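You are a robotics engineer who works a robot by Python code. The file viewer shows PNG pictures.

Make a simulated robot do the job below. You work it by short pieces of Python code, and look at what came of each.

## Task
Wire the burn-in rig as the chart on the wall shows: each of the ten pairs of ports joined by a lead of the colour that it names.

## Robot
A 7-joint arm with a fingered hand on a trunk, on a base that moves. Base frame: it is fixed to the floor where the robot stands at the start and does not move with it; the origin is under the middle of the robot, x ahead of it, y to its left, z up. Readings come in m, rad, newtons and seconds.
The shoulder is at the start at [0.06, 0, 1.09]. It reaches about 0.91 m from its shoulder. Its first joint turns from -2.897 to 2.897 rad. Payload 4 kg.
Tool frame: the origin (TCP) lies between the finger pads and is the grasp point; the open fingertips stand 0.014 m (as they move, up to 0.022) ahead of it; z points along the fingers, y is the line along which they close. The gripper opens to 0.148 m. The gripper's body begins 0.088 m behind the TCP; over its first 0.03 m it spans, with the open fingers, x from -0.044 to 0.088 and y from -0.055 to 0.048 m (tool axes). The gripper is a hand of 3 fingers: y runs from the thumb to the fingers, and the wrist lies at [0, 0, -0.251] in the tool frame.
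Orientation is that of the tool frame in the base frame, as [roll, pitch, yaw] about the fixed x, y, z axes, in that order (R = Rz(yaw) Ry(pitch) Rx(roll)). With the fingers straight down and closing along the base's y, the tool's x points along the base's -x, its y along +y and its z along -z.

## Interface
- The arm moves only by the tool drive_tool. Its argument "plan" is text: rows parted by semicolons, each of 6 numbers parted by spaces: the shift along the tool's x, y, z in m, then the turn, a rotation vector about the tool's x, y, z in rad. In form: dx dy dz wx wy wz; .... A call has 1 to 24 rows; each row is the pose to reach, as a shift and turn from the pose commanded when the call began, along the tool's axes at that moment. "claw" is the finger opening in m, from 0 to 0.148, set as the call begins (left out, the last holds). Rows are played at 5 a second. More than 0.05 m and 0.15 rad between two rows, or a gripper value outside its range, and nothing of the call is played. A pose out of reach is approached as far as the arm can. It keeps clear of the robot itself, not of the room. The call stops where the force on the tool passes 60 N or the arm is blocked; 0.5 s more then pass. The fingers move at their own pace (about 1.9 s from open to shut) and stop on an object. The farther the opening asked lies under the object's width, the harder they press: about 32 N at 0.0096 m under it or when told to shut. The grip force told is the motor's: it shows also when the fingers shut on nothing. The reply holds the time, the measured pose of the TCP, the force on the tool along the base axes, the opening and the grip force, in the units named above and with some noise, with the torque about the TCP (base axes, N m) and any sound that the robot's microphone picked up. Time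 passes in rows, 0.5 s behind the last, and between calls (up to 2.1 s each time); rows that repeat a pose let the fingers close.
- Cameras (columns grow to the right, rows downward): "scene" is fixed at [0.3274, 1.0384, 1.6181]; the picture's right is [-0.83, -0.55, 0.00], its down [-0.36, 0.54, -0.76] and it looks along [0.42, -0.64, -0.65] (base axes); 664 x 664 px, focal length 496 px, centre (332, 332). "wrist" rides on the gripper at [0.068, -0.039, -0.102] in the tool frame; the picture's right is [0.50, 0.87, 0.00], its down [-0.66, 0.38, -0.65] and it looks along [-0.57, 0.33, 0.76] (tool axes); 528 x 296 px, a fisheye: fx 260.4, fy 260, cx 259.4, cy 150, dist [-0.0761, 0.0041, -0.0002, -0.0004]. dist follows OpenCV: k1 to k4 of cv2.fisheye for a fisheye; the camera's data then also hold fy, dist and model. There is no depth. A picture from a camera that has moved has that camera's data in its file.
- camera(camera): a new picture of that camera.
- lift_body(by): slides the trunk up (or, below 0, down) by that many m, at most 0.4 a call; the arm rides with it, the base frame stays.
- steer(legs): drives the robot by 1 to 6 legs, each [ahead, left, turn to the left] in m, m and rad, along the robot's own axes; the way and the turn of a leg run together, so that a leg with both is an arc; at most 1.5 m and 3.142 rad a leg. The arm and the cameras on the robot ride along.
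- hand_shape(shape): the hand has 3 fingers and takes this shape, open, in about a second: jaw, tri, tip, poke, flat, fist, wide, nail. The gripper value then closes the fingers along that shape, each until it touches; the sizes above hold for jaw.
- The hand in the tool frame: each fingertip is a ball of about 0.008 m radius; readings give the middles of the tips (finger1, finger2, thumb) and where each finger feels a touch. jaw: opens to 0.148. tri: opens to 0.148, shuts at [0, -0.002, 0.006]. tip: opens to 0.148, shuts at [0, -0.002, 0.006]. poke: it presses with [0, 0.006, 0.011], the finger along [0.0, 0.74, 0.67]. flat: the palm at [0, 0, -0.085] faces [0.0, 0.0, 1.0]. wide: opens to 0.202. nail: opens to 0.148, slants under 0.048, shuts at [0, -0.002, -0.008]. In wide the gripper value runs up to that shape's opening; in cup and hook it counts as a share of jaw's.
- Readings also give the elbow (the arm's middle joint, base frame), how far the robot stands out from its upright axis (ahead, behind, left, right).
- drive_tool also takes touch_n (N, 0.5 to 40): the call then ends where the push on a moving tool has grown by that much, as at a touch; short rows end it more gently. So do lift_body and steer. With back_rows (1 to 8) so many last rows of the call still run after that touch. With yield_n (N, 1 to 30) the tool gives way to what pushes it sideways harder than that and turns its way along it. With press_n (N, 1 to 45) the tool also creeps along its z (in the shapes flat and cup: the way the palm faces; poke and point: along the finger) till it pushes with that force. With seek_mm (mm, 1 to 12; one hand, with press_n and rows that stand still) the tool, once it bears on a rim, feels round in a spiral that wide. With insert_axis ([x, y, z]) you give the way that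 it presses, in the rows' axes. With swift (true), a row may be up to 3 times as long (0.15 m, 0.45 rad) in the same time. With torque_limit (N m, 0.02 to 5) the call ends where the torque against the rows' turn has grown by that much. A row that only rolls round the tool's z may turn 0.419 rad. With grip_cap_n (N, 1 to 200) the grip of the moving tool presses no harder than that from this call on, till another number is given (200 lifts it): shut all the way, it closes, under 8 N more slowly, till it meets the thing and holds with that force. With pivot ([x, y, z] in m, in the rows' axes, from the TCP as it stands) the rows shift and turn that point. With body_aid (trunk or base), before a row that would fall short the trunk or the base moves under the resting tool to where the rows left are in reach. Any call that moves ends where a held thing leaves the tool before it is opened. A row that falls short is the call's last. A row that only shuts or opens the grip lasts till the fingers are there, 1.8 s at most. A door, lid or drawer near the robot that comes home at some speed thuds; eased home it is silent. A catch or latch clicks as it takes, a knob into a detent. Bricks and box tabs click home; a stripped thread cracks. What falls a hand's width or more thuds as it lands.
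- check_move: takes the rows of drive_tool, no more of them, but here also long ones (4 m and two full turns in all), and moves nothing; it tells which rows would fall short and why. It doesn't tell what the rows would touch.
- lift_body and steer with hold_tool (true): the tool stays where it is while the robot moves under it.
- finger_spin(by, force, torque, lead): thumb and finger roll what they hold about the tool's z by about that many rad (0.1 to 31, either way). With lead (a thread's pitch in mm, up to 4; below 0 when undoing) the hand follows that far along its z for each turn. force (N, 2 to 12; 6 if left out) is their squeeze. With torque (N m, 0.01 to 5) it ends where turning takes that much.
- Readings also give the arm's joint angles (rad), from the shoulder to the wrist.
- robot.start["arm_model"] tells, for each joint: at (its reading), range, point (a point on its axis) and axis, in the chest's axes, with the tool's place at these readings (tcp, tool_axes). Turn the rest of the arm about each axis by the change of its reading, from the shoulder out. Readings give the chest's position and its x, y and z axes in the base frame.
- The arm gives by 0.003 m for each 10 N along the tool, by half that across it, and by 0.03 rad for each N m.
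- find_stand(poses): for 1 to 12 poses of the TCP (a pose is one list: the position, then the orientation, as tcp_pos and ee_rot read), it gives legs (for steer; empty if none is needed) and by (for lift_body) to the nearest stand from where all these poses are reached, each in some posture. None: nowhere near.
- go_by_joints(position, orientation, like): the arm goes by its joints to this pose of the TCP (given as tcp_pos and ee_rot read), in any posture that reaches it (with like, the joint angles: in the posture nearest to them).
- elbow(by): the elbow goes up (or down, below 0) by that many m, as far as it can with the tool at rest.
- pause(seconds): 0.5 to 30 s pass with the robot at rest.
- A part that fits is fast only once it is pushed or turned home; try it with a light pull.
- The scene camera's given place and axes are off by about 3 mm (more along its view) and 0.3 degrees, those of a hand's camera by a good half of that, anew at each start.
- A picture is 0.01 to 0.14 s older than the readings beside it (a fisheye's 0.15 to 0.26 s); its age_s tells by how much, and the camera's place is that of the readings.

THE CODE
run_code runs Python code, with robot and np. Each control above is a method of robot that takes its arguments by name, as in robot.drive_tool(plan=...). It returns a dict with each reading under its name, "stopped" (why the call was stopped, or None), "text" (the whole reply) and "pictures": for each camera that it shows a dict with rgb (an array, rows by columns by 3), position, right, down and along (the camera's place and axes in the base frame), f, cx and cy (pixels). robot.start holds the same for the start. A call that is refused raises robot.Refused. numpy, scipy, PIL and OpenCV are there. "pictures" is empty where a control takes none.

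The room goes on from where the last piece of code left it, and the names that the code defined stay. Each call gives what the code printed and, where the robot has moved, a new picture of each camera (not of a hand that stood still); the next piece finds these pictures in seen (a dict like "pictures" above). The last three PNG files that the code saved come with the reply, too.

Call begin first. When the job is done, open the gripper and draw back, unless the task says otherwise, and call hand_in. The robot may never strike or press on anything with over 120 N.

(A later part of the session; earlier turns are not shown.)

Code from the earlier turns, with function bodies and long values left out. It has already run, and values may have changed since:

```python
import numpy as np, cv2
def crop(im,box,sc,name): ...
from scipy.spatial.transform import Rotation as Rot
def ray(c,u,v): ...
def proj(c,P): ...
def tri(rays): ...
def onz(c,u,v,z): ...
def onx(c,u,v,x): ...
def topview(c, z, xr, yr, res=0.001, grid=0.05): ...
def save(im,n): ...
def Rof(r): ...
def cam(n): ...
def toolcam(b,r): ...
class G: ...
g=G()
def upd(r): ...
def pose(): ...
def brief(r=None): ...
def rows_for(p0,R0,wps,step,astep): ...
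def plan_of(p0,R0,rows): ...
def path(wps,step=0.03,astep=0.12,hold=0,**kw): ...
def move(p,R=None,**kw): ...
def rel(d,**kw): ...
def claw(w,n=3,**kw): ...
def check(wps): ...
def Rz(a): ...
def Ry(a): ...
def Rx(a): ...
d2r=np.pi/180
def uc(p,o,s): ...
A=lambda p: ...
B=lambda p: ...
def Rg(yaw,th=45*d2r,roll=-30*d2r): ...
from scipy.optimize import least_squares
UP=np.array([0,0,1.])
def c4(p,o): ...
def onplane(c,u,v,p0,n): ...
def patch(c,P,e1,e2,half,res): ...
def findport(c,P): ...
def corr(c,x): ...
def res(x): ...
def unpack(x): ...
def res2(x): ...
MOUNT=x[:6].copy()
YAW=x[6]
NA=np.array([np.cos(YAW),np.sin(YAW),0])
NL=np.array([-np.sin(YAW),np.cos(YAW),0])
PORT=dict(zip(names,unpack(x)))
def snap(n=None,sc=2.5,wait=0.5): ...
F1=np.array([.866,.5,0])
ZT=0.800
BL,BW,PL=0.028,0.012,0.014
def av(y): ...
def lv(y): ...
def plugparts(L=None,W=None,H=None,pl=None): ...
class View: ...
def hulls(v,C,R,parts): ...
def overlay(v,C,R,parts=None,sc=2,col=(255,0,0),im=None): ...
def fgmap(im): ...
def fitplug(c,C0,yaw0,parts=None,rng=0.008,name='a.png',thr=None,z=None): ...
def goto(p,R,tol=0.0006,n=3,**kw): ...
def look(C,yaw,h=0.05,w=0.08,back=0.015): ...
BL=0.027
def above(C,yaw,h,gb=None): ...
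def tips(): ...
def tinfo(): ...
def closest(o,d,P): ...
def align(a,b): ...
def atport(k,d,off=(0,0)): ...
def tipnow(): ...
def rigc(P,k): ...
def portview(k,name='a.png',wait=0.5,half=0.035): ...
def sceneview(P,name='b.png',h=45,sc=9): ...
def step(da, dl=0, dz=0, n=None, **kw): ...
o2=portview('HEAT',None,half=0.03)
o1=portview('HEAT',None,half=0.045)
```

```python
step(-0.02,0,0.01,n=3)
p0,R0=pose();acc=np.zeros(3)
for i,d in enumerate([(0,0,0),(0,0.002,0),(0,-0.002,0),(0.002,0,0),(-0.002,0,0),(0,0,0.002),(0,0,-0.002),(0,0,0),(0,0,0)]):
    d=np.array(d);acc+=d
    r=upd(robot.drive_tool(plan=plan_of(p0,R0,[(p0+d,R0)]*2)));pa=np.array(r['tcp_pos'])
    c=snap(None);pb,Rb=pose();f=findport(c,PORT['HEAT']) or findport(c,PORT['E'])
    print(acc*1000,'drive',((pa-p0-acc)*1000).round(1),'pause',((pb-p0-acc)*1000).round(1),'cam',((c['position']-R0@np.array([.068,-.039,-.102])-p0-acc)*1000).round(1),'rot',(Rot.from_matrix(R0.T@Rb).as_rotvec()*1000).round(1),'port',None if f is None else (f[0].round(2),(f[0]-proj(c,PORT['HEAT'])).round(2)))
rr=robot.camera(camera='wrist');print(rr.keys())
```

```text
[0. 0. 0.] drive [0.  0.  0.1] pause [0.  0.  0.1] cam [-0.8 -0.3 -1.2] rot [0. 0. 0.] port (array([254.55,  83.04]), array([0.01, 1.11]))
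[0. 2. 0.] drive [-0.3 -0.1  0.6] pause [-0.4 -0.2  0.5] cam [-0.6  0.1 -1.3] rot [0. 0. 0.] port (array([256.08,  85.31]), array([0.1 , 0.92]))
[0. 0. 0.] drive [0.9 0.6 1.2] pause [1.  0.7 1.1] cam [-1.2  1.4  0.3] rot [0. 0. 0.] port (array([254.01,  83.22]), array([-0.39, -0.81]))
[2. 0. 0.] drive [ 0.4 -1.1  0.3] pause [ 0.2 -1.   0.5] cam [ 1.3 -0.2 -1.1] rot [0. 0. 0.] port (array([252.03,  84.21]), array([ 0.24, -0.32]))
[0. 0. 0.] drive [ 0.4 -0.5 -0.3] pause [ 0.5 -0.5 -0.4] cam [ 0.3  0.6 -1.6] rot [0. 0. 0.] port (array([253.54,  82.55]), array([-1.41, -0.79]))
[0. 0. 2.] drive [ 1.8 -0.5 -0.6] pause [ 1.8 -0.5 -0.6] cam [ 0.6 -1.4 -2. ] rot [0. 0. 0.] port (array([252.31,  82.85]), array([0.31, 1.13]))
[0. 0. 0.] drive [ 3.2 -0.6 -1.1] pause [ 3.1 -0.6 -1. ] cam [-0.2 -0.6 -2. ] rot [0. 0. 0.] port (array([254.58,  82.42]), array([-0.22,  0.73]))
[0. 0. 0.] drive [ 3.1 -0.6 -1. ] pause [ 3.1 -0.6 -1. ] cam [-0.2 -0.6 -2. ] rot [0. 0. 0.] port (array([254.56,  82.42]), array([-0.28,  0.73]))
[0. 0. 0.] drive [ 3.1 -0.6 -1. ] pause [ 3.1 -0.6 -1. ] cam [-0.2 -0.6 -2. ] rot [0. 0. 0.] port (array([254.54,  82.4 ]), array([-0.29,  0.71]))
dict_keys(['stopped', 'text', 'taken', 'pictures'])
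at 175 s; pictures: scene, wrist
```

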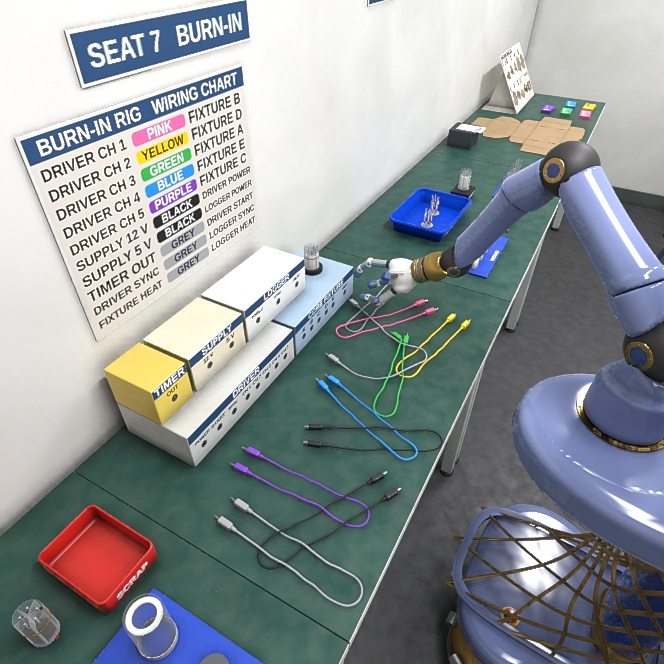

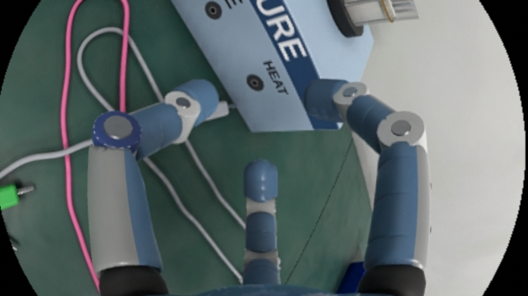

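```python
g.cp=p0+np.array([0.0005,-0.0002,-0.0005]);g.P=np.eye(3)*0.0005**2;g.last=None;g.lastcam=None
def fuse(z,sd):
    K=g.P@np.linalg.inv(g.P+np.eye(3)*sd**2);g.cp=g.cp+K@(z-g.cp);g.P=(np.eye(3)-K)@g.P
def pose(): return g.cp.copy(),Rof(g.r)
def force(): return np.array(g.r.get('mean force',g.r['contact_force']))
def reset(r):
    upd(r);g.cp=np.array(r['tcp_pos']);g.P=np.eye(3)*0.001**2;return r
import re
def drive(rows,**kw):
    p0,R0=pose();r=upd(robot.drive_tool(plan=plan_of(p0,R0,rows),**kw));z=np.array(r['tcp_pos']);F=force()
    if r['stopped'] or 'press_n' in kw or 'yield_n' in kw:
        if r['stopped'] and "row's line" in r['stopped']:
            i=int(re.search(r'row (\d+)',r['stopped']).group(1))-1;a=rows[i-1][0] if i else p0;b=rows[i][0]
            d=rows[-1][0]-p0;d/=max(np.linalg.norm(d),1e-9)
            g.cp=a+d*((z-a)@d);g.P=g.P+np.outer(d,d)*0.001**2
        else: reset(r)
        return r
    dist=np.linalg.norm(rows[-1][0]-p0)+0.1*np.linalg.norm(Rot.from_matrix(R0.T@rows[-1][1]).as_rotvec())
    g.cp=rows[-1][0].copy()
    if dist>0.0003:
        g.P=g.P+np.eye(3)*(0.0001+0.003*min(dist,0.2))**2
        if np.linalg.norm(z-g.cp)>0.006: print('off by',(z-g.cp)*1000);g.off=True
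        elif np.linalg.norm(F)<2.5: fuse(z,0.001)
    return r
def path(wps,step=0.03,astep=0.12,hold=0,**kw):
    p0,R0=pose();g.off=False
    wps=[(np.array(p,float),R0 if R is None else R) for p,R in wps]
    rows=rows_for(p0,R0,wps,step,astep)+[wps[-1]]*hold
    while rows:
        ch,rows=rows[:24],rows[24:]
        r=drive(ch,**kw)
        if r['stopped']: print('STOPPED',r['stopped'][:70]);return r
        if g.off: print('SHORT');brief();raise Exception('short')
    return r
def step(da,dl=0,dz=0,n=None,hold=0,**kw):
    p,R=pose();d=da*NA+dl*NL+dz*UP;n=n or max(1,int(np.ceil(np.linalg.norm(d)/0.0005)));n=min(n,24-hold)
    return drive([(p+d*i/n,R) for i in range(1,n+1)]+[(p+d,R)]*hold,**kw)
def claw(w,n=3,**kw): return drive([pose()]*n,claw=w,**kw)
CAMT=np.array([.068,-.039,-.102])
def snap(n=None,sc=2.5,wait=0.5):
    if wait: upd(robot.pause(seconds=wait))
    c=cam('wrist');c['r']=g.r;R=Rof(g.r);z=c['position']-R@CAMT
    if np.linalg.norm(force())<2.5:
        if g.lastcam is None or np.linalg.norm(z-g.lastcam)>0.0004: fuse(z,0.0008)
        c['position']=g.cp+R@CAMT
    g.lastcam=z
    c=corr(c,MOUNT);g.c=c
    if n: save(cv2.resize(c['rgb'],None,fx=sc,fy=sc,interpolation=cv2.INTER_CUBIC),n)
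    return c
def goto(p,R,**kw):
    r=move(p,R,**kw)
    if not r['stopped'] and (np.linalg.norm(g.cp-p)>0.0004 or np.linalg.norm(Rot.from_matrix(Rof(g.r).T@R).as_rotvec())>0.005): r=move(p,R)
    return r
def brief(r=None):
    r=r or g.r
    print('t',r['time'],'p',r['tcp_pos'],'cp',g.cp,'F',force(),'w',r['width'],'gf',r['finger_force'],'stop',(r['stopped'] or '')[:60])
    base={'time','tcp_pos','ee_rot','contact_force','wrist_torque','width','finger_force','shape','fingertips','joint angles','elbow','trunk travel left (down, up)','robot x, y, heading','stands out','chest position','chest axes','mean force','text','pictures','stopped',"joints allow a turn about the tool's z of",'touch'}
    for l in r['text'].split('\n'):
        if l.split(':')[0] not in base and not l.startswith('stopped in'): print('   >',l)
def tinfo(yaw=None,ref=None):
    # tips and touches along plug axes (fwd, left, height over the bench), mm
    p,R=pose();yaw=g.yaw if yaw is None else yaw;M=np.array([av(yaw),lv(yaw),UP]);o=np.r_[p[:2],ZT]
    f=lambda q:None if q is None else (M@(p+R@np.array(q)-o)*1000).round(1).tolist()
    print('  tips',[f(q) for q in g.r['fingertips']],'touch',[f(q) for q in (g.r.get('touch') or [])])
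TH=60*d2r
print(onz(g.c,216,112,0.806),onz(g.c,234,104,0.806))
c=look((0.872,0.108),-20*d2r,back=0.03,w=0.07);brief();print(g.r['joint angles'])
C,yw=fitplug(c,(0.872,0.108),-20*d2r,rng=0.012)
```

```text
[0.8759 0.1005 0.806 ] [0.8964 0.095  0.806 ]
t 177.2 p [0.8446, 0.1197, 0.8667] cp [0.8424 0.1193 0.8675] F [-0.05  0.06  0.3 ] w 0.0693 gf 0.0 stop 
[0.12, 0.869, -0.037, 1.89, 0.279, -0.668, 0.963]
plug [0.8732 0.1021 0.8058] yaw -22.4 shift mm [ 1.2405 -5.8508] score 0.77
at 177 s; pictures: scene, wrist, a.png
```

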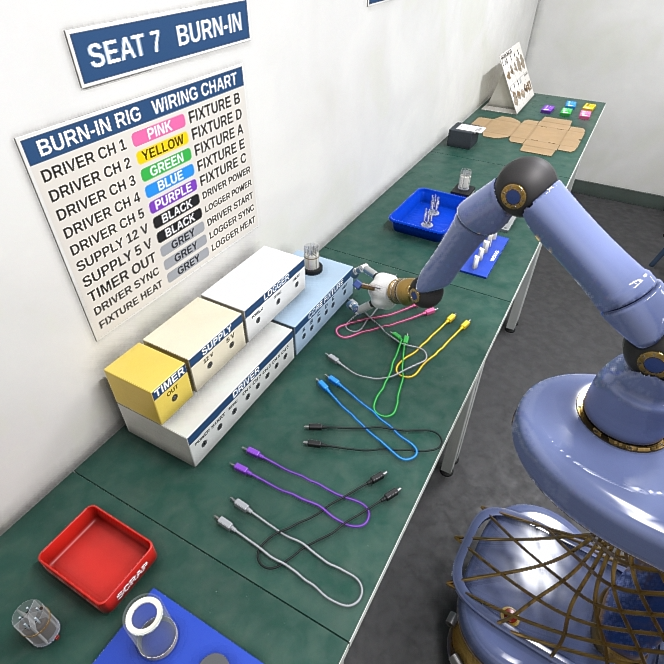

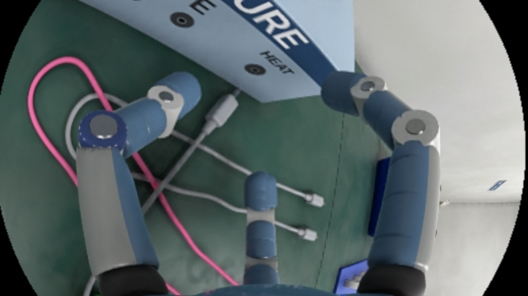

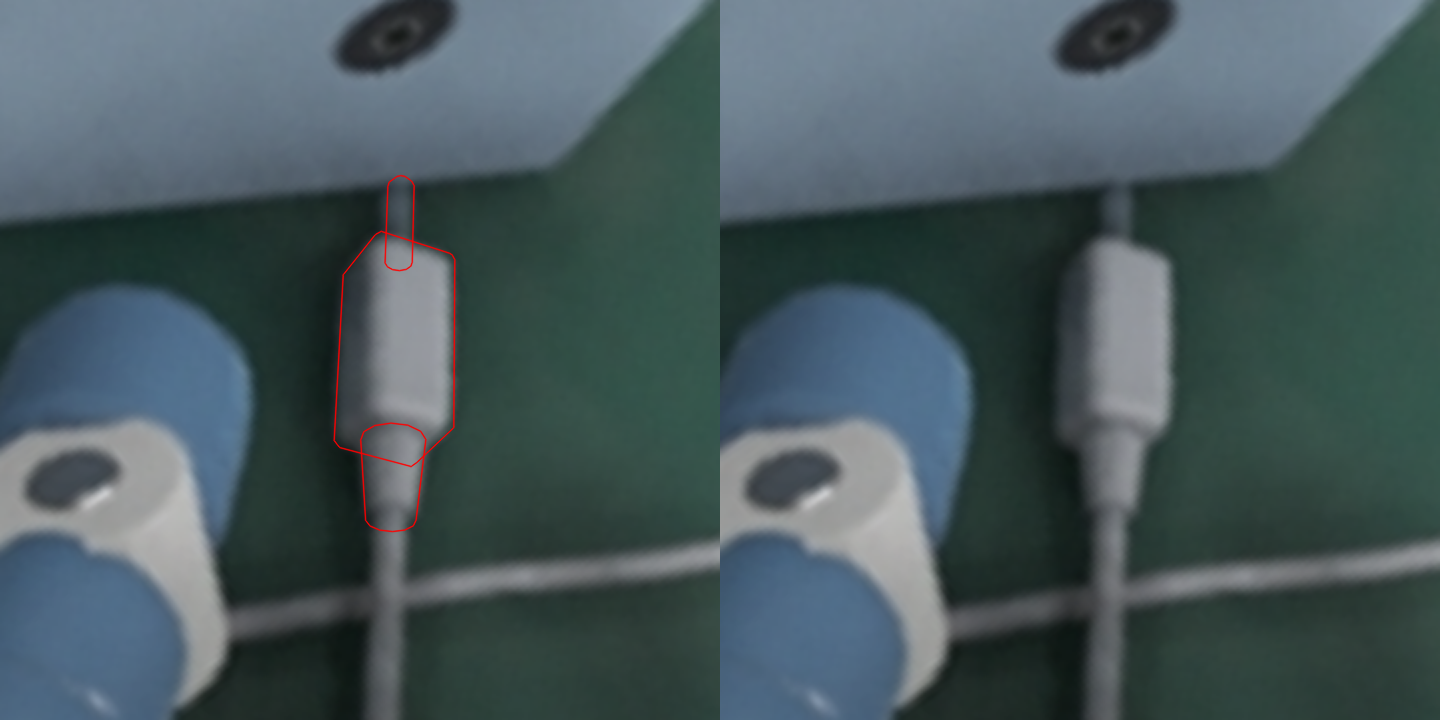

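```python
g.yaw=yw;GB=0.0065
PINCH=-0.0068*F1+np.array([0,0,0.0055])
goto(*above(C,yw,0.018),claw=0.021,step=0.012);claw(0.021,2)
goto(*above(C,yw,0.008),step=0.005);tinfo()
r=move(*above(C,yw,-0.003),step=0.001,touch_n=2.5);brief();tinfo()
claw(0.016,4);brief();tinfo()
r=step(0,0,-0.005,touch_n=4);brief();tinfo()
c=snap(None);tinfo();brief()
crop(c['rgb'],(160,50,360,200),4,'a.png')
```

```text
tips [[13.6, 0.4, 37.0], [0.4, -16.4, 13.8], [0.2, 16.4, 13.5]] touch []
STOPPED stopped in row 6: the force on the tool changed by as much as was aske
t 182.6 p [0.8662, 0.1049, 0.8206] cp [0.866  0.1052 0.8206] F [ 0.3 -1.2  2.9] w 0.0202 gf 0.0 stop stopped in row 6: the force on the tool changed by as much a
  tips [[13.6, 0.4, 33.1], [0.8, -16.0, 10.8], [0.3, 16.4, 9.6]] touch []
t 183.9 p [0.8664, 0.105, 0.8205] cp [0.866  0.1052 0.8206] F [-0.2  -0.27  1.13] w 0.0152 gf 0.1 stop 
  tips [[13.4, -0.5, 31.3], [1.3, -14.6, 10.8], [1.9, 13.7, 10.2]] touch []
t 186.6 p [0.8662, 0.1049, 0.8197] cp [0.866  0.1052 0.8197] F [2.  0.1 3.5] w 0.0173 gf 0.1 stop stopped in row 10: the force on the tool changed by as much 
  tips [[13.4, -0.5, 30.4], [1.6, -13.7, 11.0], [-0.1, 13.4, 10.6]] touch []
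  tips [[13.4, -0.5, 30.4], [1.3, -13.6, 10.3], [1.6, 13.8, 9.5]] touch []
t 187.1 p [0.8662, 0.105, 0.8199] cp [0.866  0.1052 0.8197] F [ 1.22 -0.37  4.48] w 0.0147 gf 0.0 stop
at 187 s; pictures: scene, wrist, a.png
```

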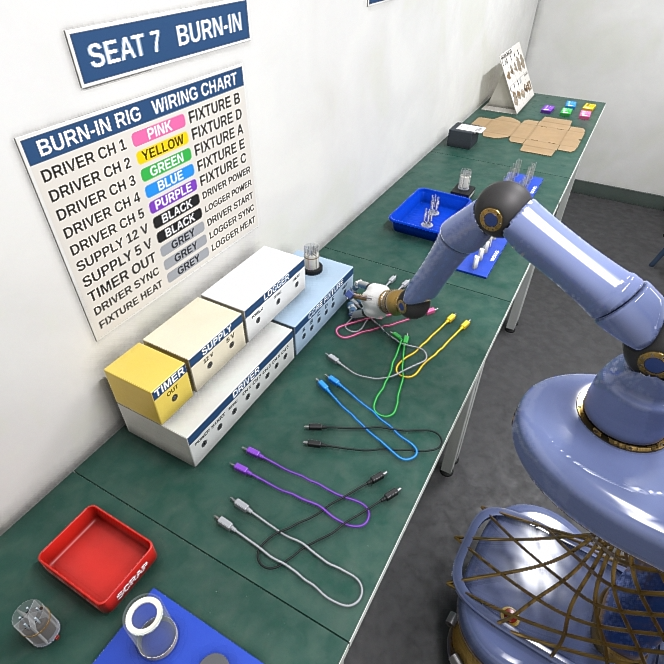

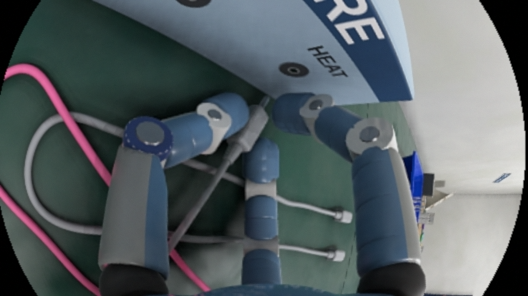

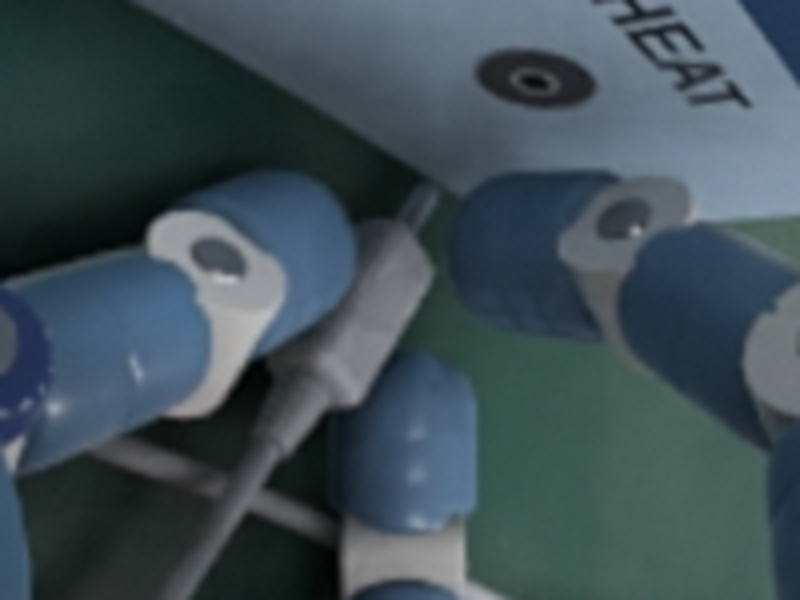

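```python
T=[];F=[]
for i in range(4):
    upd(robot.pause(seconds=0.5));T.append(g.r['wrist_torque']);F.append(force())
T=np.mean(T,0);F=np.mean(F,0);r_=np.cross(F,T)/(F@F);print(F,T,r_,r_@av(yw),r_@lv(yw));print(g.r['text'])
sceneview(pose()[0]-0.08*av(yw),'b.png',h=55,sc=7)
```

```text
[ 1.0875 -0.4125  4.0525] [-0.07    0.095   0.0375] [-0.0225 -0.0183  0.0042] -0.013862121553841512 -0.025466503109138
time: 189.2
tcp_pos: [0.866, 0.104, 0.8198]
ee_rot: [2.431, -0.841, 0.463]
contact_force: [-1.1, -0.8, 4.5]
mean force: [0.65, -0.42, 4.42]
wrist_torque: [-0.06, 0.1, -0.02]
width: 0.0143
finger_force: 0.0
shape: jaw
fingertips: [[0.0136, 0.0084, 0.0062], [-0.0138, 0.0072, 0.0071], [0.0, -0.016, 0.0065]]
joint angles: [0.117, 1.031, -0.052, 1.723, 0.339, -0.656, 0.946]
elbow: [0.5143, 0.2213, 1.2311]
trunk travel left (down, up): [-0.525, 0.065]
robot x, y, heading: [0.1504, 0.2541, 0.011]
stands out: [0.74, 0.336, 0.342, 0.291]
chest position: [0.149, 0.2559, 1.0885]
chest axes: [[0.9999, 0.0101, 0.0003], [-0.0101, 0.9999, -0.0002], [-0.0003, 0.0002, 1.0]]
at 189 s; pictures: scene, wrist, b.png
```

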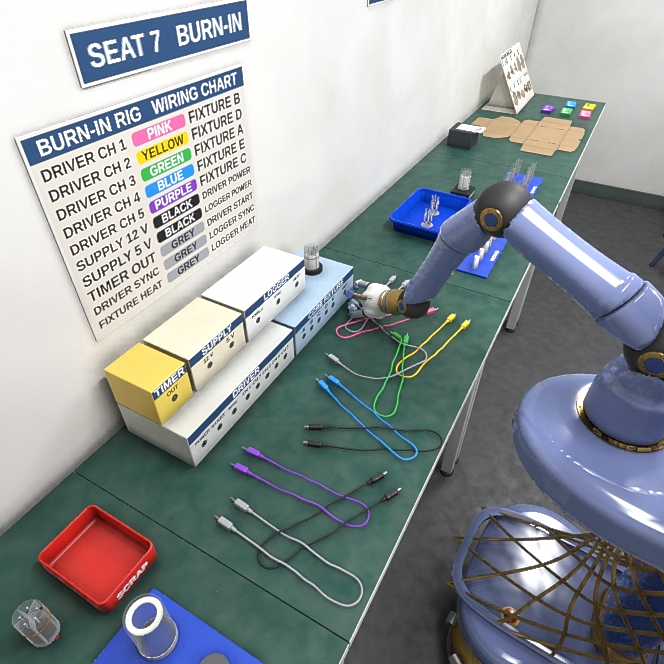

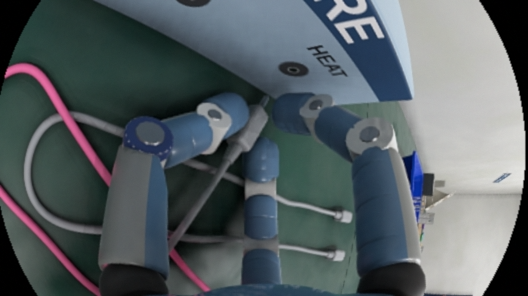

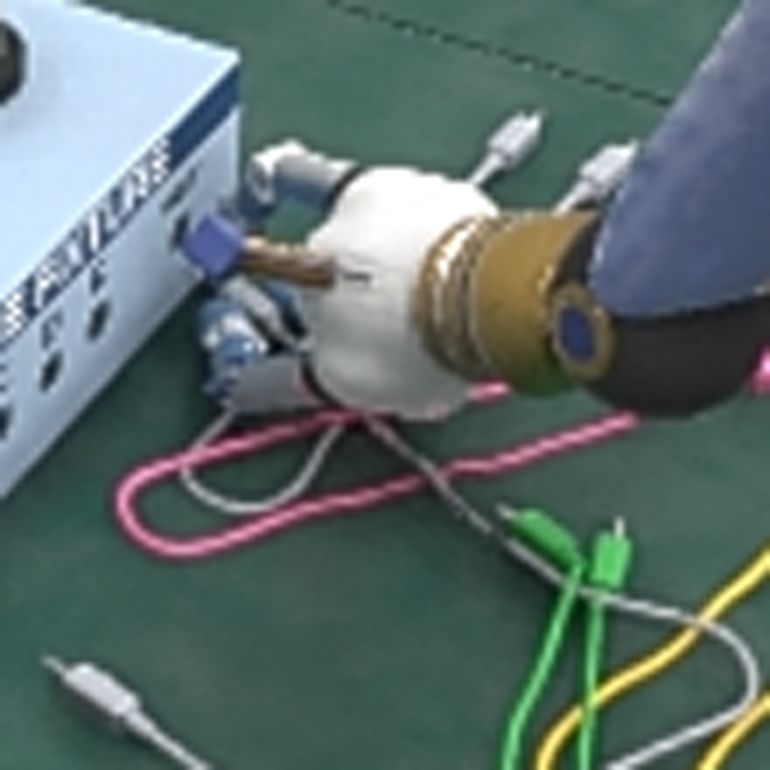

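```python
for w in (0.013,0.010):
    claw(w,5);brief();tinfo()
step(-0.01,0,0.02,n=8);brief();tinfo()
c=snap(None);crop(c['rgb'],(160,50,360,200),4,'a.png')
for i in range(3): upd(robot.pause(seconds=1));tinfo()
```

```text
t 190.3 p [0.8666, 0.1039, 0.8191] cp [0.866  0.1052 0.8197] F [-0.38 -0.07  3.03] w 0.0124 gf 0.0 stop 
  tips [[12.1, -0.2, 28.9], [2.2, -12.9, 11.8], [1.1, 13.6, 9.6]] touch [None, [1.8, -6.3, 10.5], [1.2, 6.1, 10.5]]
t 192.1 p [0.8658, 0.1053, 0.8184] cp [0.866  0.1052 0.8197] F [-0.25  0.07  0.56] w 0.0112 gf 3.7 stop 
  tips [[6.4, -0.3, 24.2], [3.4, -12.1, 13.5], [0.9, 10.6, 11.0]] touch [None, [2.8, -6.4, 12.7], [1.2, 5.2, 13.3]]
t 194.2 p [0.8566, 0.1032, 0.8377] cp [0.8561 0.1042 0.8383] F [ 0.5 -0.4 -0.9] w 0.0103 gf 1.4 stop 
  tips [[9.0, 0.3, 44.8], [2.3, -13.4, 31.6], [1.7, 12.7, 29.1]] touch [None, [2.3, -7.0, 30.7], [2.2, 5.4, 31.1]]
  tips [[4.7, 0.1, 42.7], [3.3, -12.3, 31.4], [1.8, 11.0, 28.9]] touch [None, [2.8, -7.4, 31.4], [2.5, 5.0, 30.4]]
  tips [[9.9, 0.0, 44.9], [2.6, -13.0, 30.4], [1.5, 12.6, 28.3]] touch [None, [1.9, -6.8, 30.0], [1.1, 5.8, 28.8]]
  tips [[9.9, 0.0, 44.9], [2.6, -13.0, 30.4], [1.5, 12.6, 28.3]] touch [None, [2.8, -6.1, 29.6], [2.1, 5.6, 28.3]]
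at 198 s; pictures: scene, wrist, a.png
```

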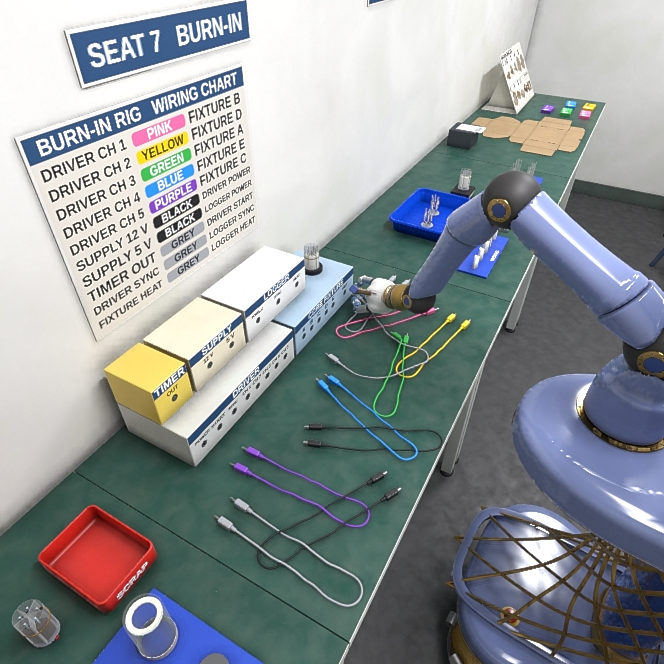

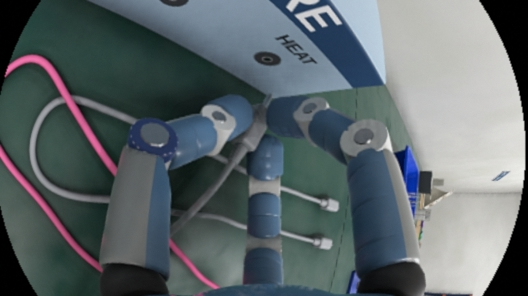

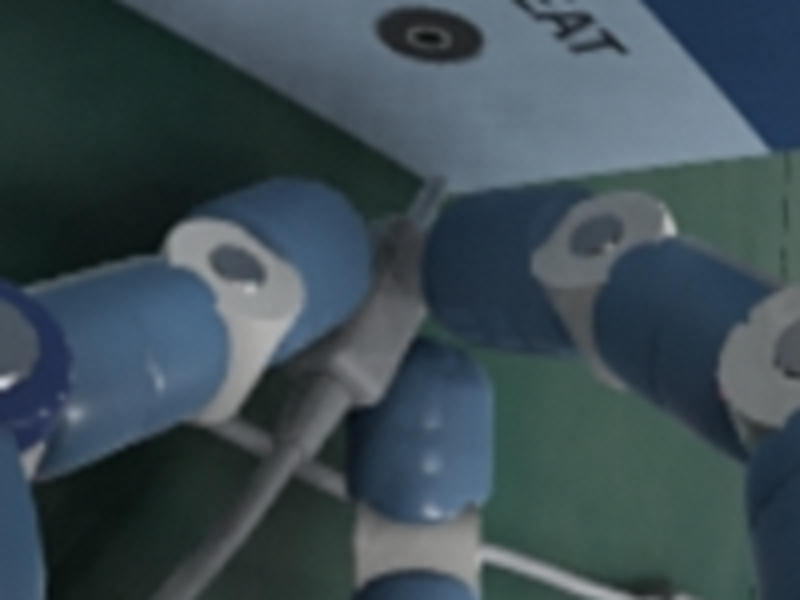

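```python
step(-0.005,0,-0.010,n=5)
ims=[]
for w in (0.008,0.005,0.0):
    claw(w,5);c=snap(None,wait=1.0);brief();tinfo();ims.append(cv2.resize(c['rgb'][70:180,200:320],None,fx=4,fy=4,interpolation=cv2.INTER_CUBIC))
    upd(robot.pause(seconds=1));tinfo()
    if g.r['width']<0.003: break
save(np.hstack(ims),'a.png')
```

```text
t 201.2 p [0.851, 0.1019, 0.8263] cp [0.8511 0.1031 0.827 ] F [-0.07 -0.23 -0.13] w 0.0098 gf 6.0 stop 
  tips [[6.0, 0.4, 31.3], [2.6, -11.3, 21.7], [2.1, 11.5, 18.0]] touch [None, [3.2, -6.1, 19.5], [2.5, 6.6, 19.0]]
  tips [[4.0, -0.1, 31.2], [2.6, -11.3, 21.7], [2.1, 11.5, 18.0]] touch [[4.0, -1.7, 23.8], [3.5, -7.4, 20.8], [2.9, 6.2, 18.8]]
t 204.4 p [0.851, 0.1019, 0.8263] cp [0.8511 0.1031 0.827 ] F [-0.02  0.05 -0.27] w 0.0095 gf 10.3 stop 
  tips [[3.8, 0.4, 30.2], [2.3, -11.7, 21.2], [1.8, 10.0, 18.5]] touch [[6.6, -3.1, 23.7], [2.2, -6.7, 21.3], [1.8, 5.3, 20.2]]
  tips [[3.8, 0.4, 30.2], [2.3, -11.7, 21.2], [1.8, 10.0, 18.5]] touch [[5.4, -3.0, 23.6], [2.4, -6.3, 20.2], [2.4, 5.0, 19.6]]
t 207.6 p [0.851, 0.1019, 0.8263] cp [0.8511 0.1031 0.827 ] F [ 0.29  0.13 -0.32] w 0.0096 gf 22.4 stop 
  tips [[1.7, 0.9, 28.2], [2.3, -11.7, 21.2], [1.4, 10.9, 19.6]] touch [[5.2, -3.7, 22.4], [2.2, -7.6, 20.4], [1.2, 5.4, 20.2]]
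  tips [[2.4, -0.8, 28.9], [2.3, -11.7, 21.2], [1.2, 9.5, 19.7]] touch [[5.2, -4.0, 22.3], [1.9, -7.1, 21.2], [1.6, 5.1, 20.0]]
at 209 s; pictures: scene, wrist, a.png
```

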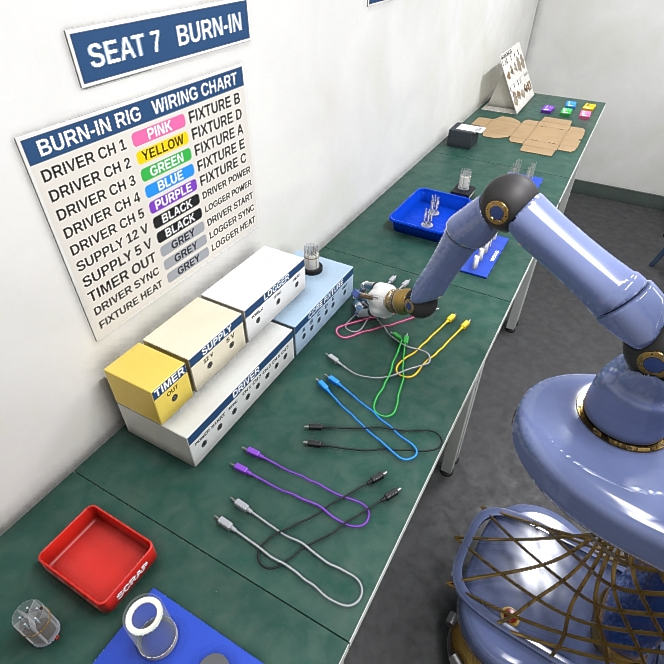

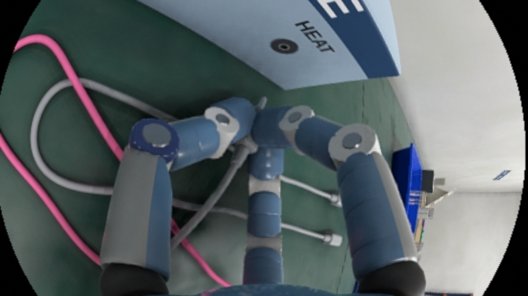

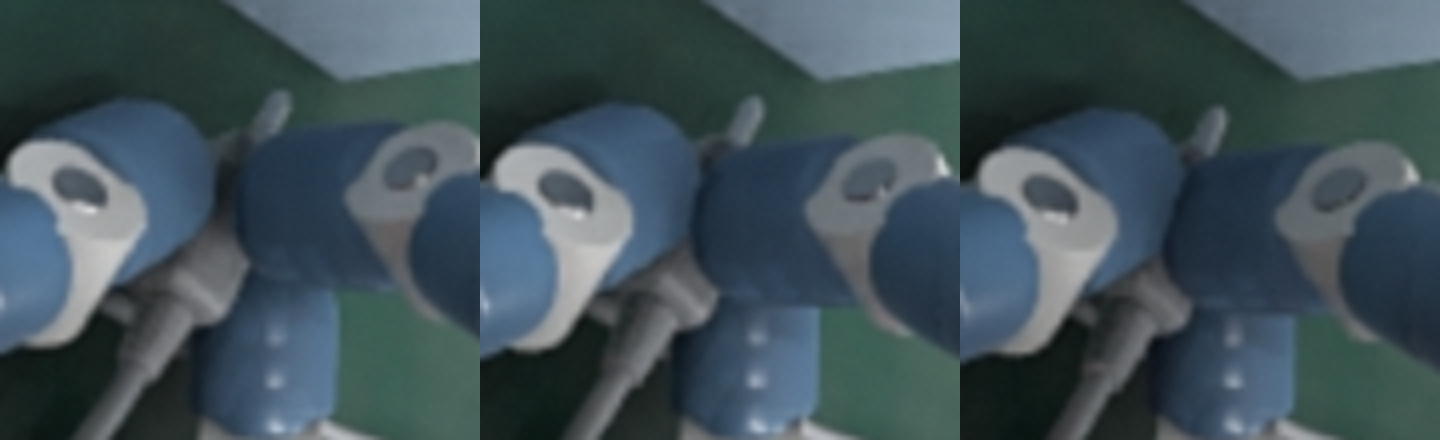

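```python
step(-0.01,0,0.015,n=6)
def inhand(name='a.png',model=True):
    c=snap(None);p,R=pose();t=p+R@g.tip;a=R@g.ax
    v=View(c,t-0.025*a,0.03,360,up=a);g.v=v;g.vp=(p,R)
    Rp=np.c_[a,np.cross(UP,a)/np.linalg.norm(np.cross(UP,a)),np.cross(a,np.cross(UP,a))/np.linalg.norm(np.cross(UP,a))]
    im=cv2.resize(np.clip((v.im/200.)**0.85*255,0,255).astype(np.uint8),None,fx=2,fy=2,interpolation=cv2.INTER_CUBIC)
    o=overlay(v,t-a*(BL/2+PL),Rp,im=im.copy())
    if name: save(np.hstack([o[:,160:560],im[:,160:560]]),name)
    return o,im
pg=np.array([0.866,0.1052,0.8197]);Rgr=Rg(yw,TH)
g.tip=Rgr.T@(C+av(yw)*(BL/2+PL)-pg);g.ax=Rgr.T@av(yw);print(g.tip,g.ax)
o,im=inhand();tinfo()
```

```text
[0.0048 0.0028 0.0376] [0.433 0.25  0.866]
  tips [[2.8, -0.3, 44.0], [2.3, -11.7, 36.2], [1.2, 9.5, 34.7]] touch [[5.8, -3.5, 37.0], [1.9, -7.3, 37.1], [1.9, 5.5, 35.4]]
at 211 s; pictures: scene, wrist, a.png
```

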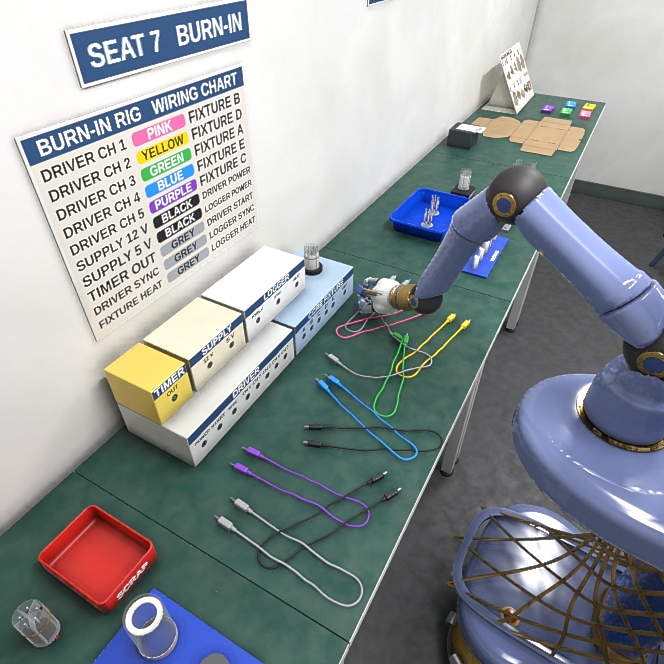

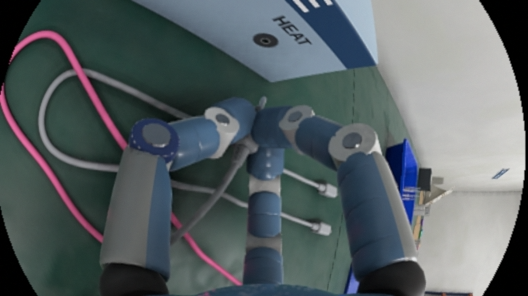

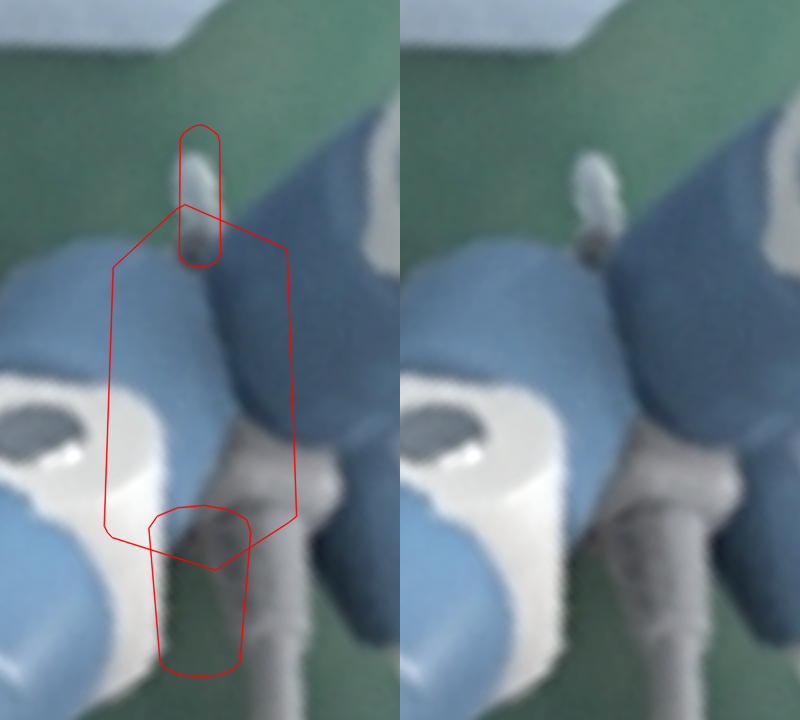

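```python
RLN=0.009
def p2p(tip,tail,L=None,ox=160,lat=None):
    L=L or BL+PL+RLN;v=g.v;p,R=g.vp
    o,d1=v.ray((tip[0]+ox)/2-.25,(tip[1]+3)/2-.25);_,d2=v.ray((tail[0]+ox)/2-.25,tail[1]/2-.25)
    ft=np.array(g.r['fingertips']);mid=p+R@((ft[1]+ft[2])/2*0.5+PINCH*0.5);LT=R@np.array([.5,-.866,0])
    t0=p+R@g.tip;a0=R@g.ax
    def f(x):
        A=o+d1*x[0];B=o+d2*x[1];a=(A-B)/np.linalg.norm(A-B);Q=A+a*((mid-A)@a)
        return [(np.linalg.norm(A-B)-L)/0.0003,((Q-mid)@LT)/0.0007,((Q-mid)[2]+0.004)/0.0015,((A-Q)@a-(BL/2+PL+GB))/0.002]
    s=least_squares(f,[np.linalg.norm(t0-o),np.linalg.norm(t0-a0*L-o)]);x=s.x
    A=o+d1*x[0];B=o+d2*x[1];a=(A-B)/np.linalg.norm(A-B)
    print('res',np.round(s.fun,2),'tip moved',np.array([av(g.yaw),lv(g.yaw),UP])@(A-t0)*1000,'pitch %.1f yaw %.1f'%(np.arcsin(a[2])/d2r,(np.arctan2(a[1],a[0])-g.yaw)/d2r))
    g.tip=R.T@(A-p);g.ax=R.T@a;print(g.tip,g.ax)
p2p((193,152),(273,628))
p1,R1=atport('HEAT',0.02);print('hand tilt',np.arccos(-R1[2,2])/d2r,p1)
print(check([(p1,R1)]))
```

```text
res [ 0.1  -0.91  1.17 -0.8 ] tip moved [-2.1307  0.0717 -0.9397] pitch -9.2 yaw 1.9
[0.0032 0.0019 0.0362] [0.3292 0.1477 0.9326]
hand tilt 68.94393405074281 [0.8462 0.1061 0.8434]
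every row is in reach
fingertips at the last pose, as now bent (base frame): [[0.848, 0.105, 0.846], [0.85, 0.095, 0.839], [0.849, 0.116, 0.837]]
at 211 s; pictures: scene, wrist
```

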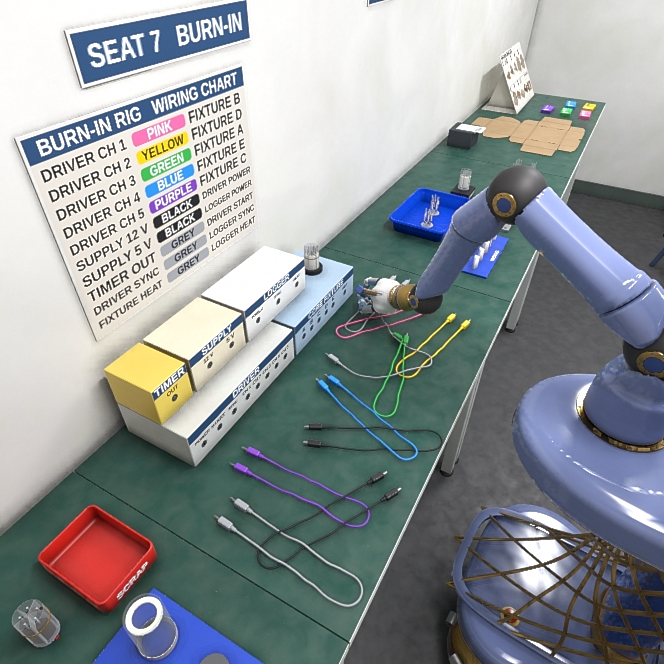

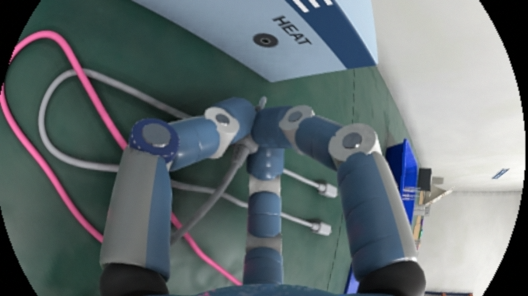

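```python
g.yaw=YAW
move(p1,R1,step=0.01,astep=0.08);goto(*atport('HEAT',0.005),step=0.005)
o1=portview('HEAT',None,half=0.025)
r=step(0.010,touch_n=2);brief()
o2=portview('HEAT',None,half=0.025);tinfo()
def three(*ims,name='a.png'): save(np.hstack([i[100:480,x:x+400] for i,x in ims]),name)
three((o1,160),(o2,160),(o2,880))
```

```text
tip in port frame (a,l,z) mm [-5.0684 -0.0894  0.085 ] F [-0.09 -0.21 -0.07]
t 217.0 p [0.8646, 0.1076, 0.8431] cp [0.8646 0.1074 0.8435] F [-0.5  0.5  0.8] w 0.0101 gf 27.1 stop stopped in row 11: the force on the tool changed by as much 
tip in port frame (a,l,z) mm [-2.6219 -0.1093 -0.0908] F [-0.55  0.45 -0.26]
  tips [[2.2, -0.2, 45.5], [2.4, -11.8, 40.1], [2.7, 9.4, 36.4]] touch [[3.0, -2.0, 38.7], [3.1, -6.4, 38.8], [2.8, 5.0, 36.8]]
at 218 s; pictures: scene, wrist, a.png
```

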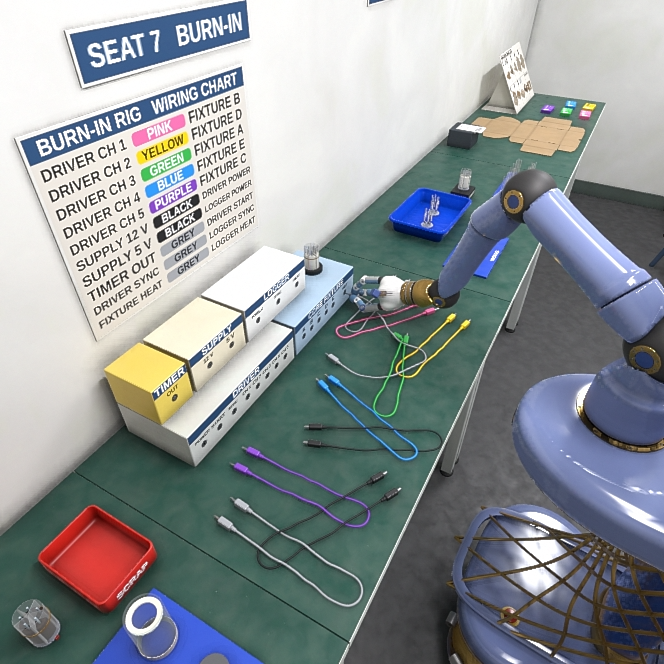

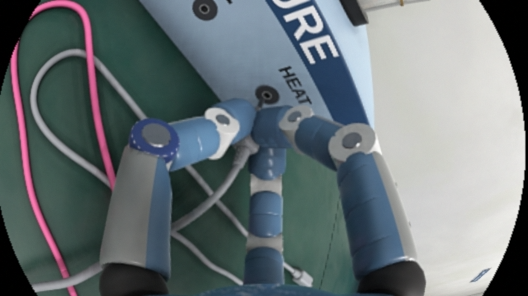

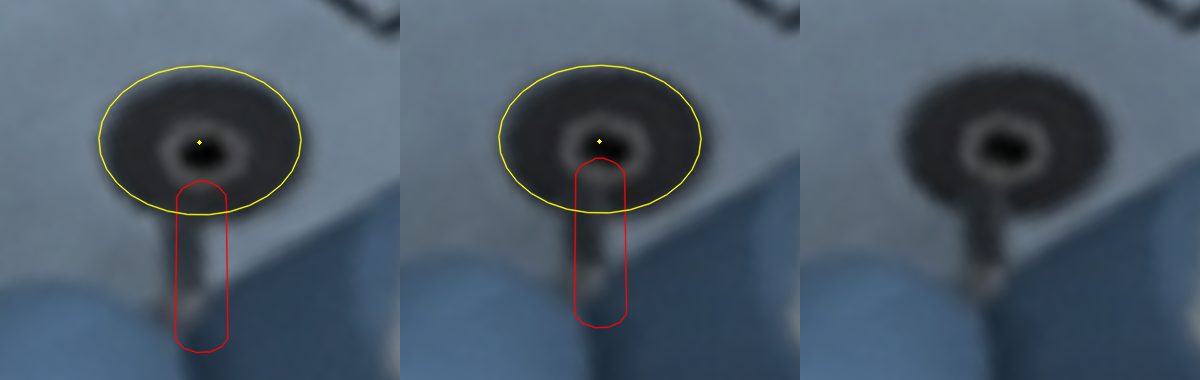

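```python
def frig(): F=force();return np.array([F@NA,F@NL,F[2]])
def creep(k,fmax=1.2,ds=0.0007,nmax=8,quiet=False):
    for i in range(nmax):
        r=step(ds,n=1,hold=3);f=frig()
        if not quiet: print('   a %.1f F'%rigc(tipnow(),k)[0],f.round(1),end=';')
        if -f[0]>fmax or r['stopped']: break
    if not quiet: print()
    return -f[0]>fmax
creep('HEAT')
o2=portview('HEAT',None,half=0.025);tinfo()
three((o2,160),(o2,880))
```

```text
a -2.0 F [-1.2  0.1 -0.2];   a -1.3 F [-3.1  0.1  0.2];
tip in port frame (a,l,z) mm [-1.3562 -0.0796 -0.0679] F [-2.39 -0.09  0.61]
  tips [[2.2, -0.2, 45.5], [2.6, -10.6, 39.5], [1.7, 9.5, 36.7]] touch [[4.6, -2.9, 39.8], [3.7, -6.9, 38.9], [2.0, 5.3, 36.7]]
at 221 s; pictures: scene, wrist, a.png
```

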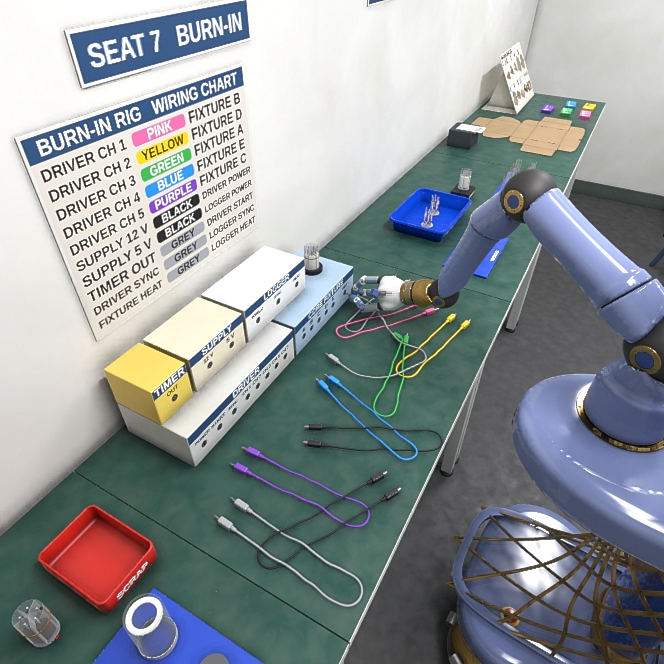

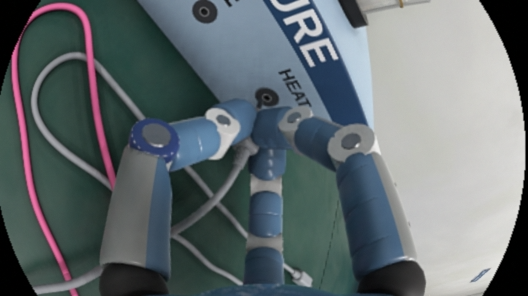

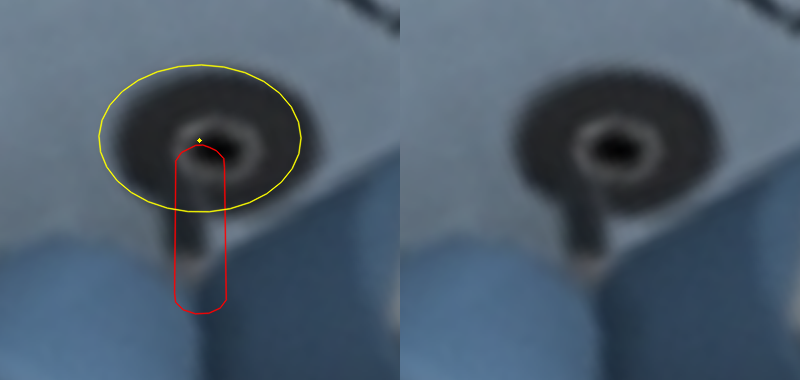

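```python
def faceoff(k,tip,hole):
    v=g.v;f=lambda q:(lambda o,d:o+d*((PORT[k]-o)@NA)/(d@NA))(*v.ray(q[0]/2-.25,q[1]/2-.25))
    e=f(tip)-f(hole);print('tip off hole (l,z) mm',e@NL*1000,e[2]*1000);return e
e=faceoff('HEAT',(581+480,188+100+4),(618+480,149+100)) if False else faceoff('HEAT',(581-400+160,188+100+4),(618-400+160,149+100))
p,R=pose();t_new=PORT['HEAT']+e+0.0009*NA;piv=tipnow()-0.034*(R@g.ax);a=t_new-0.0009*NA-piv;a/=np.linalg.norm(a);print('axis',a@NL/d2r,a[2]/d2r)
g.tip=R.T@(t_new-p)
step(-0.005,n=3)
o,im=inhand('b.png')
```

```text
tip off hole (l,z) mm -0.8573318878169762 -5.16192123970427
axis -1.2237118101963753 -8.256188929340658
at 222 s; pictures: scene, wrist, b.png
```

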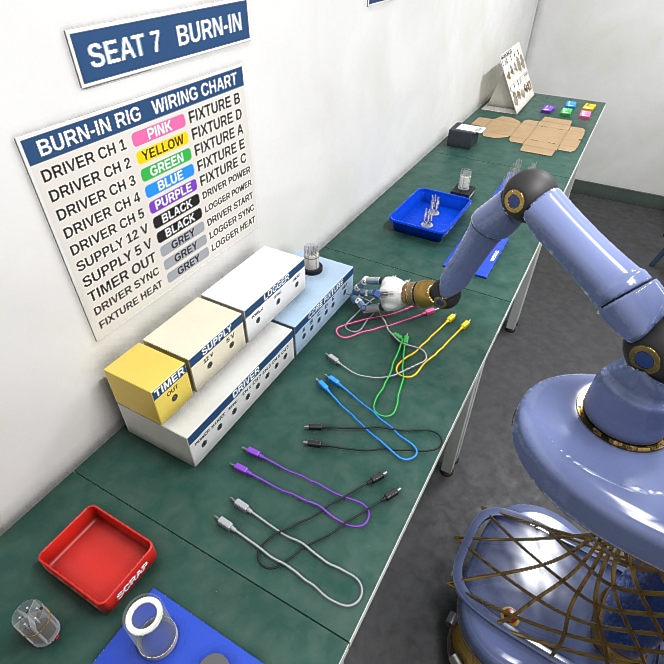

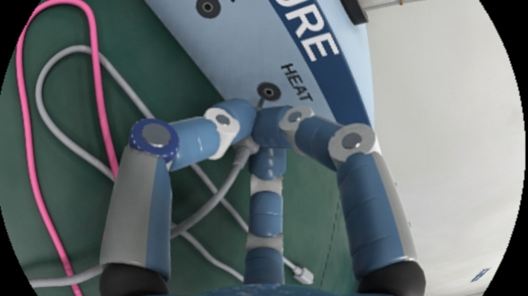

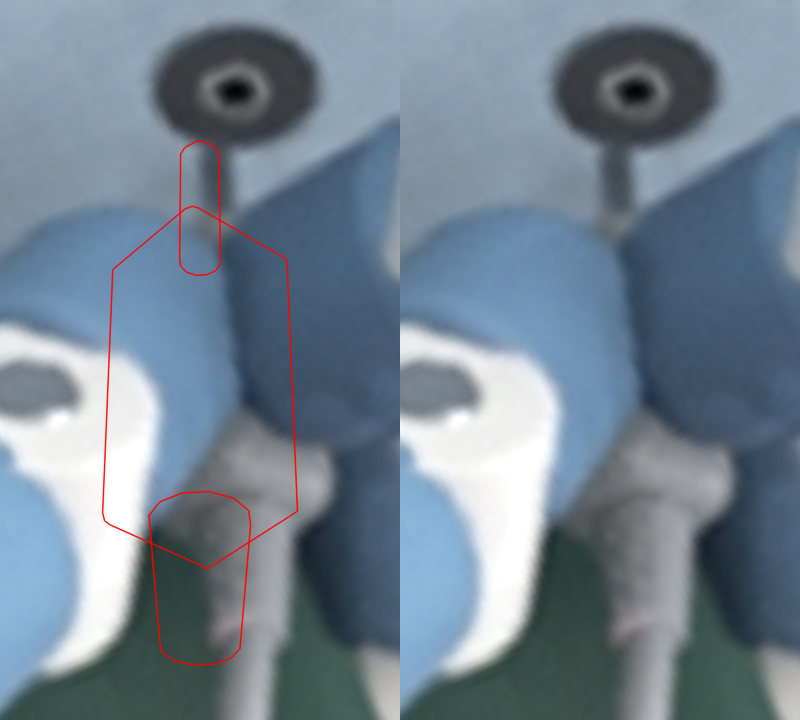

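```python
a0=rigc(tipnow(),'HEAT')
step(-0.006,n=3)
o,im=inhand(None)
c=g.c;f=findport(c,PORT['HEAT']);print(f[0]-proj(c,PORT['HEAT']),a0)
e=np.clip((c['rgb'].astype(float)-25)/110*255,0,255).astype(np.uint8)
crop(e,(245,70,295,120),12,'a.png')
print(proj(c,tipnow()))
```

```text
[ 2.9611 -1.0565] [-3.7224 -0.9623 -5.1908]
[260.081   97.3806]
at 224 s; pictures: scene, wrist, a.png
```

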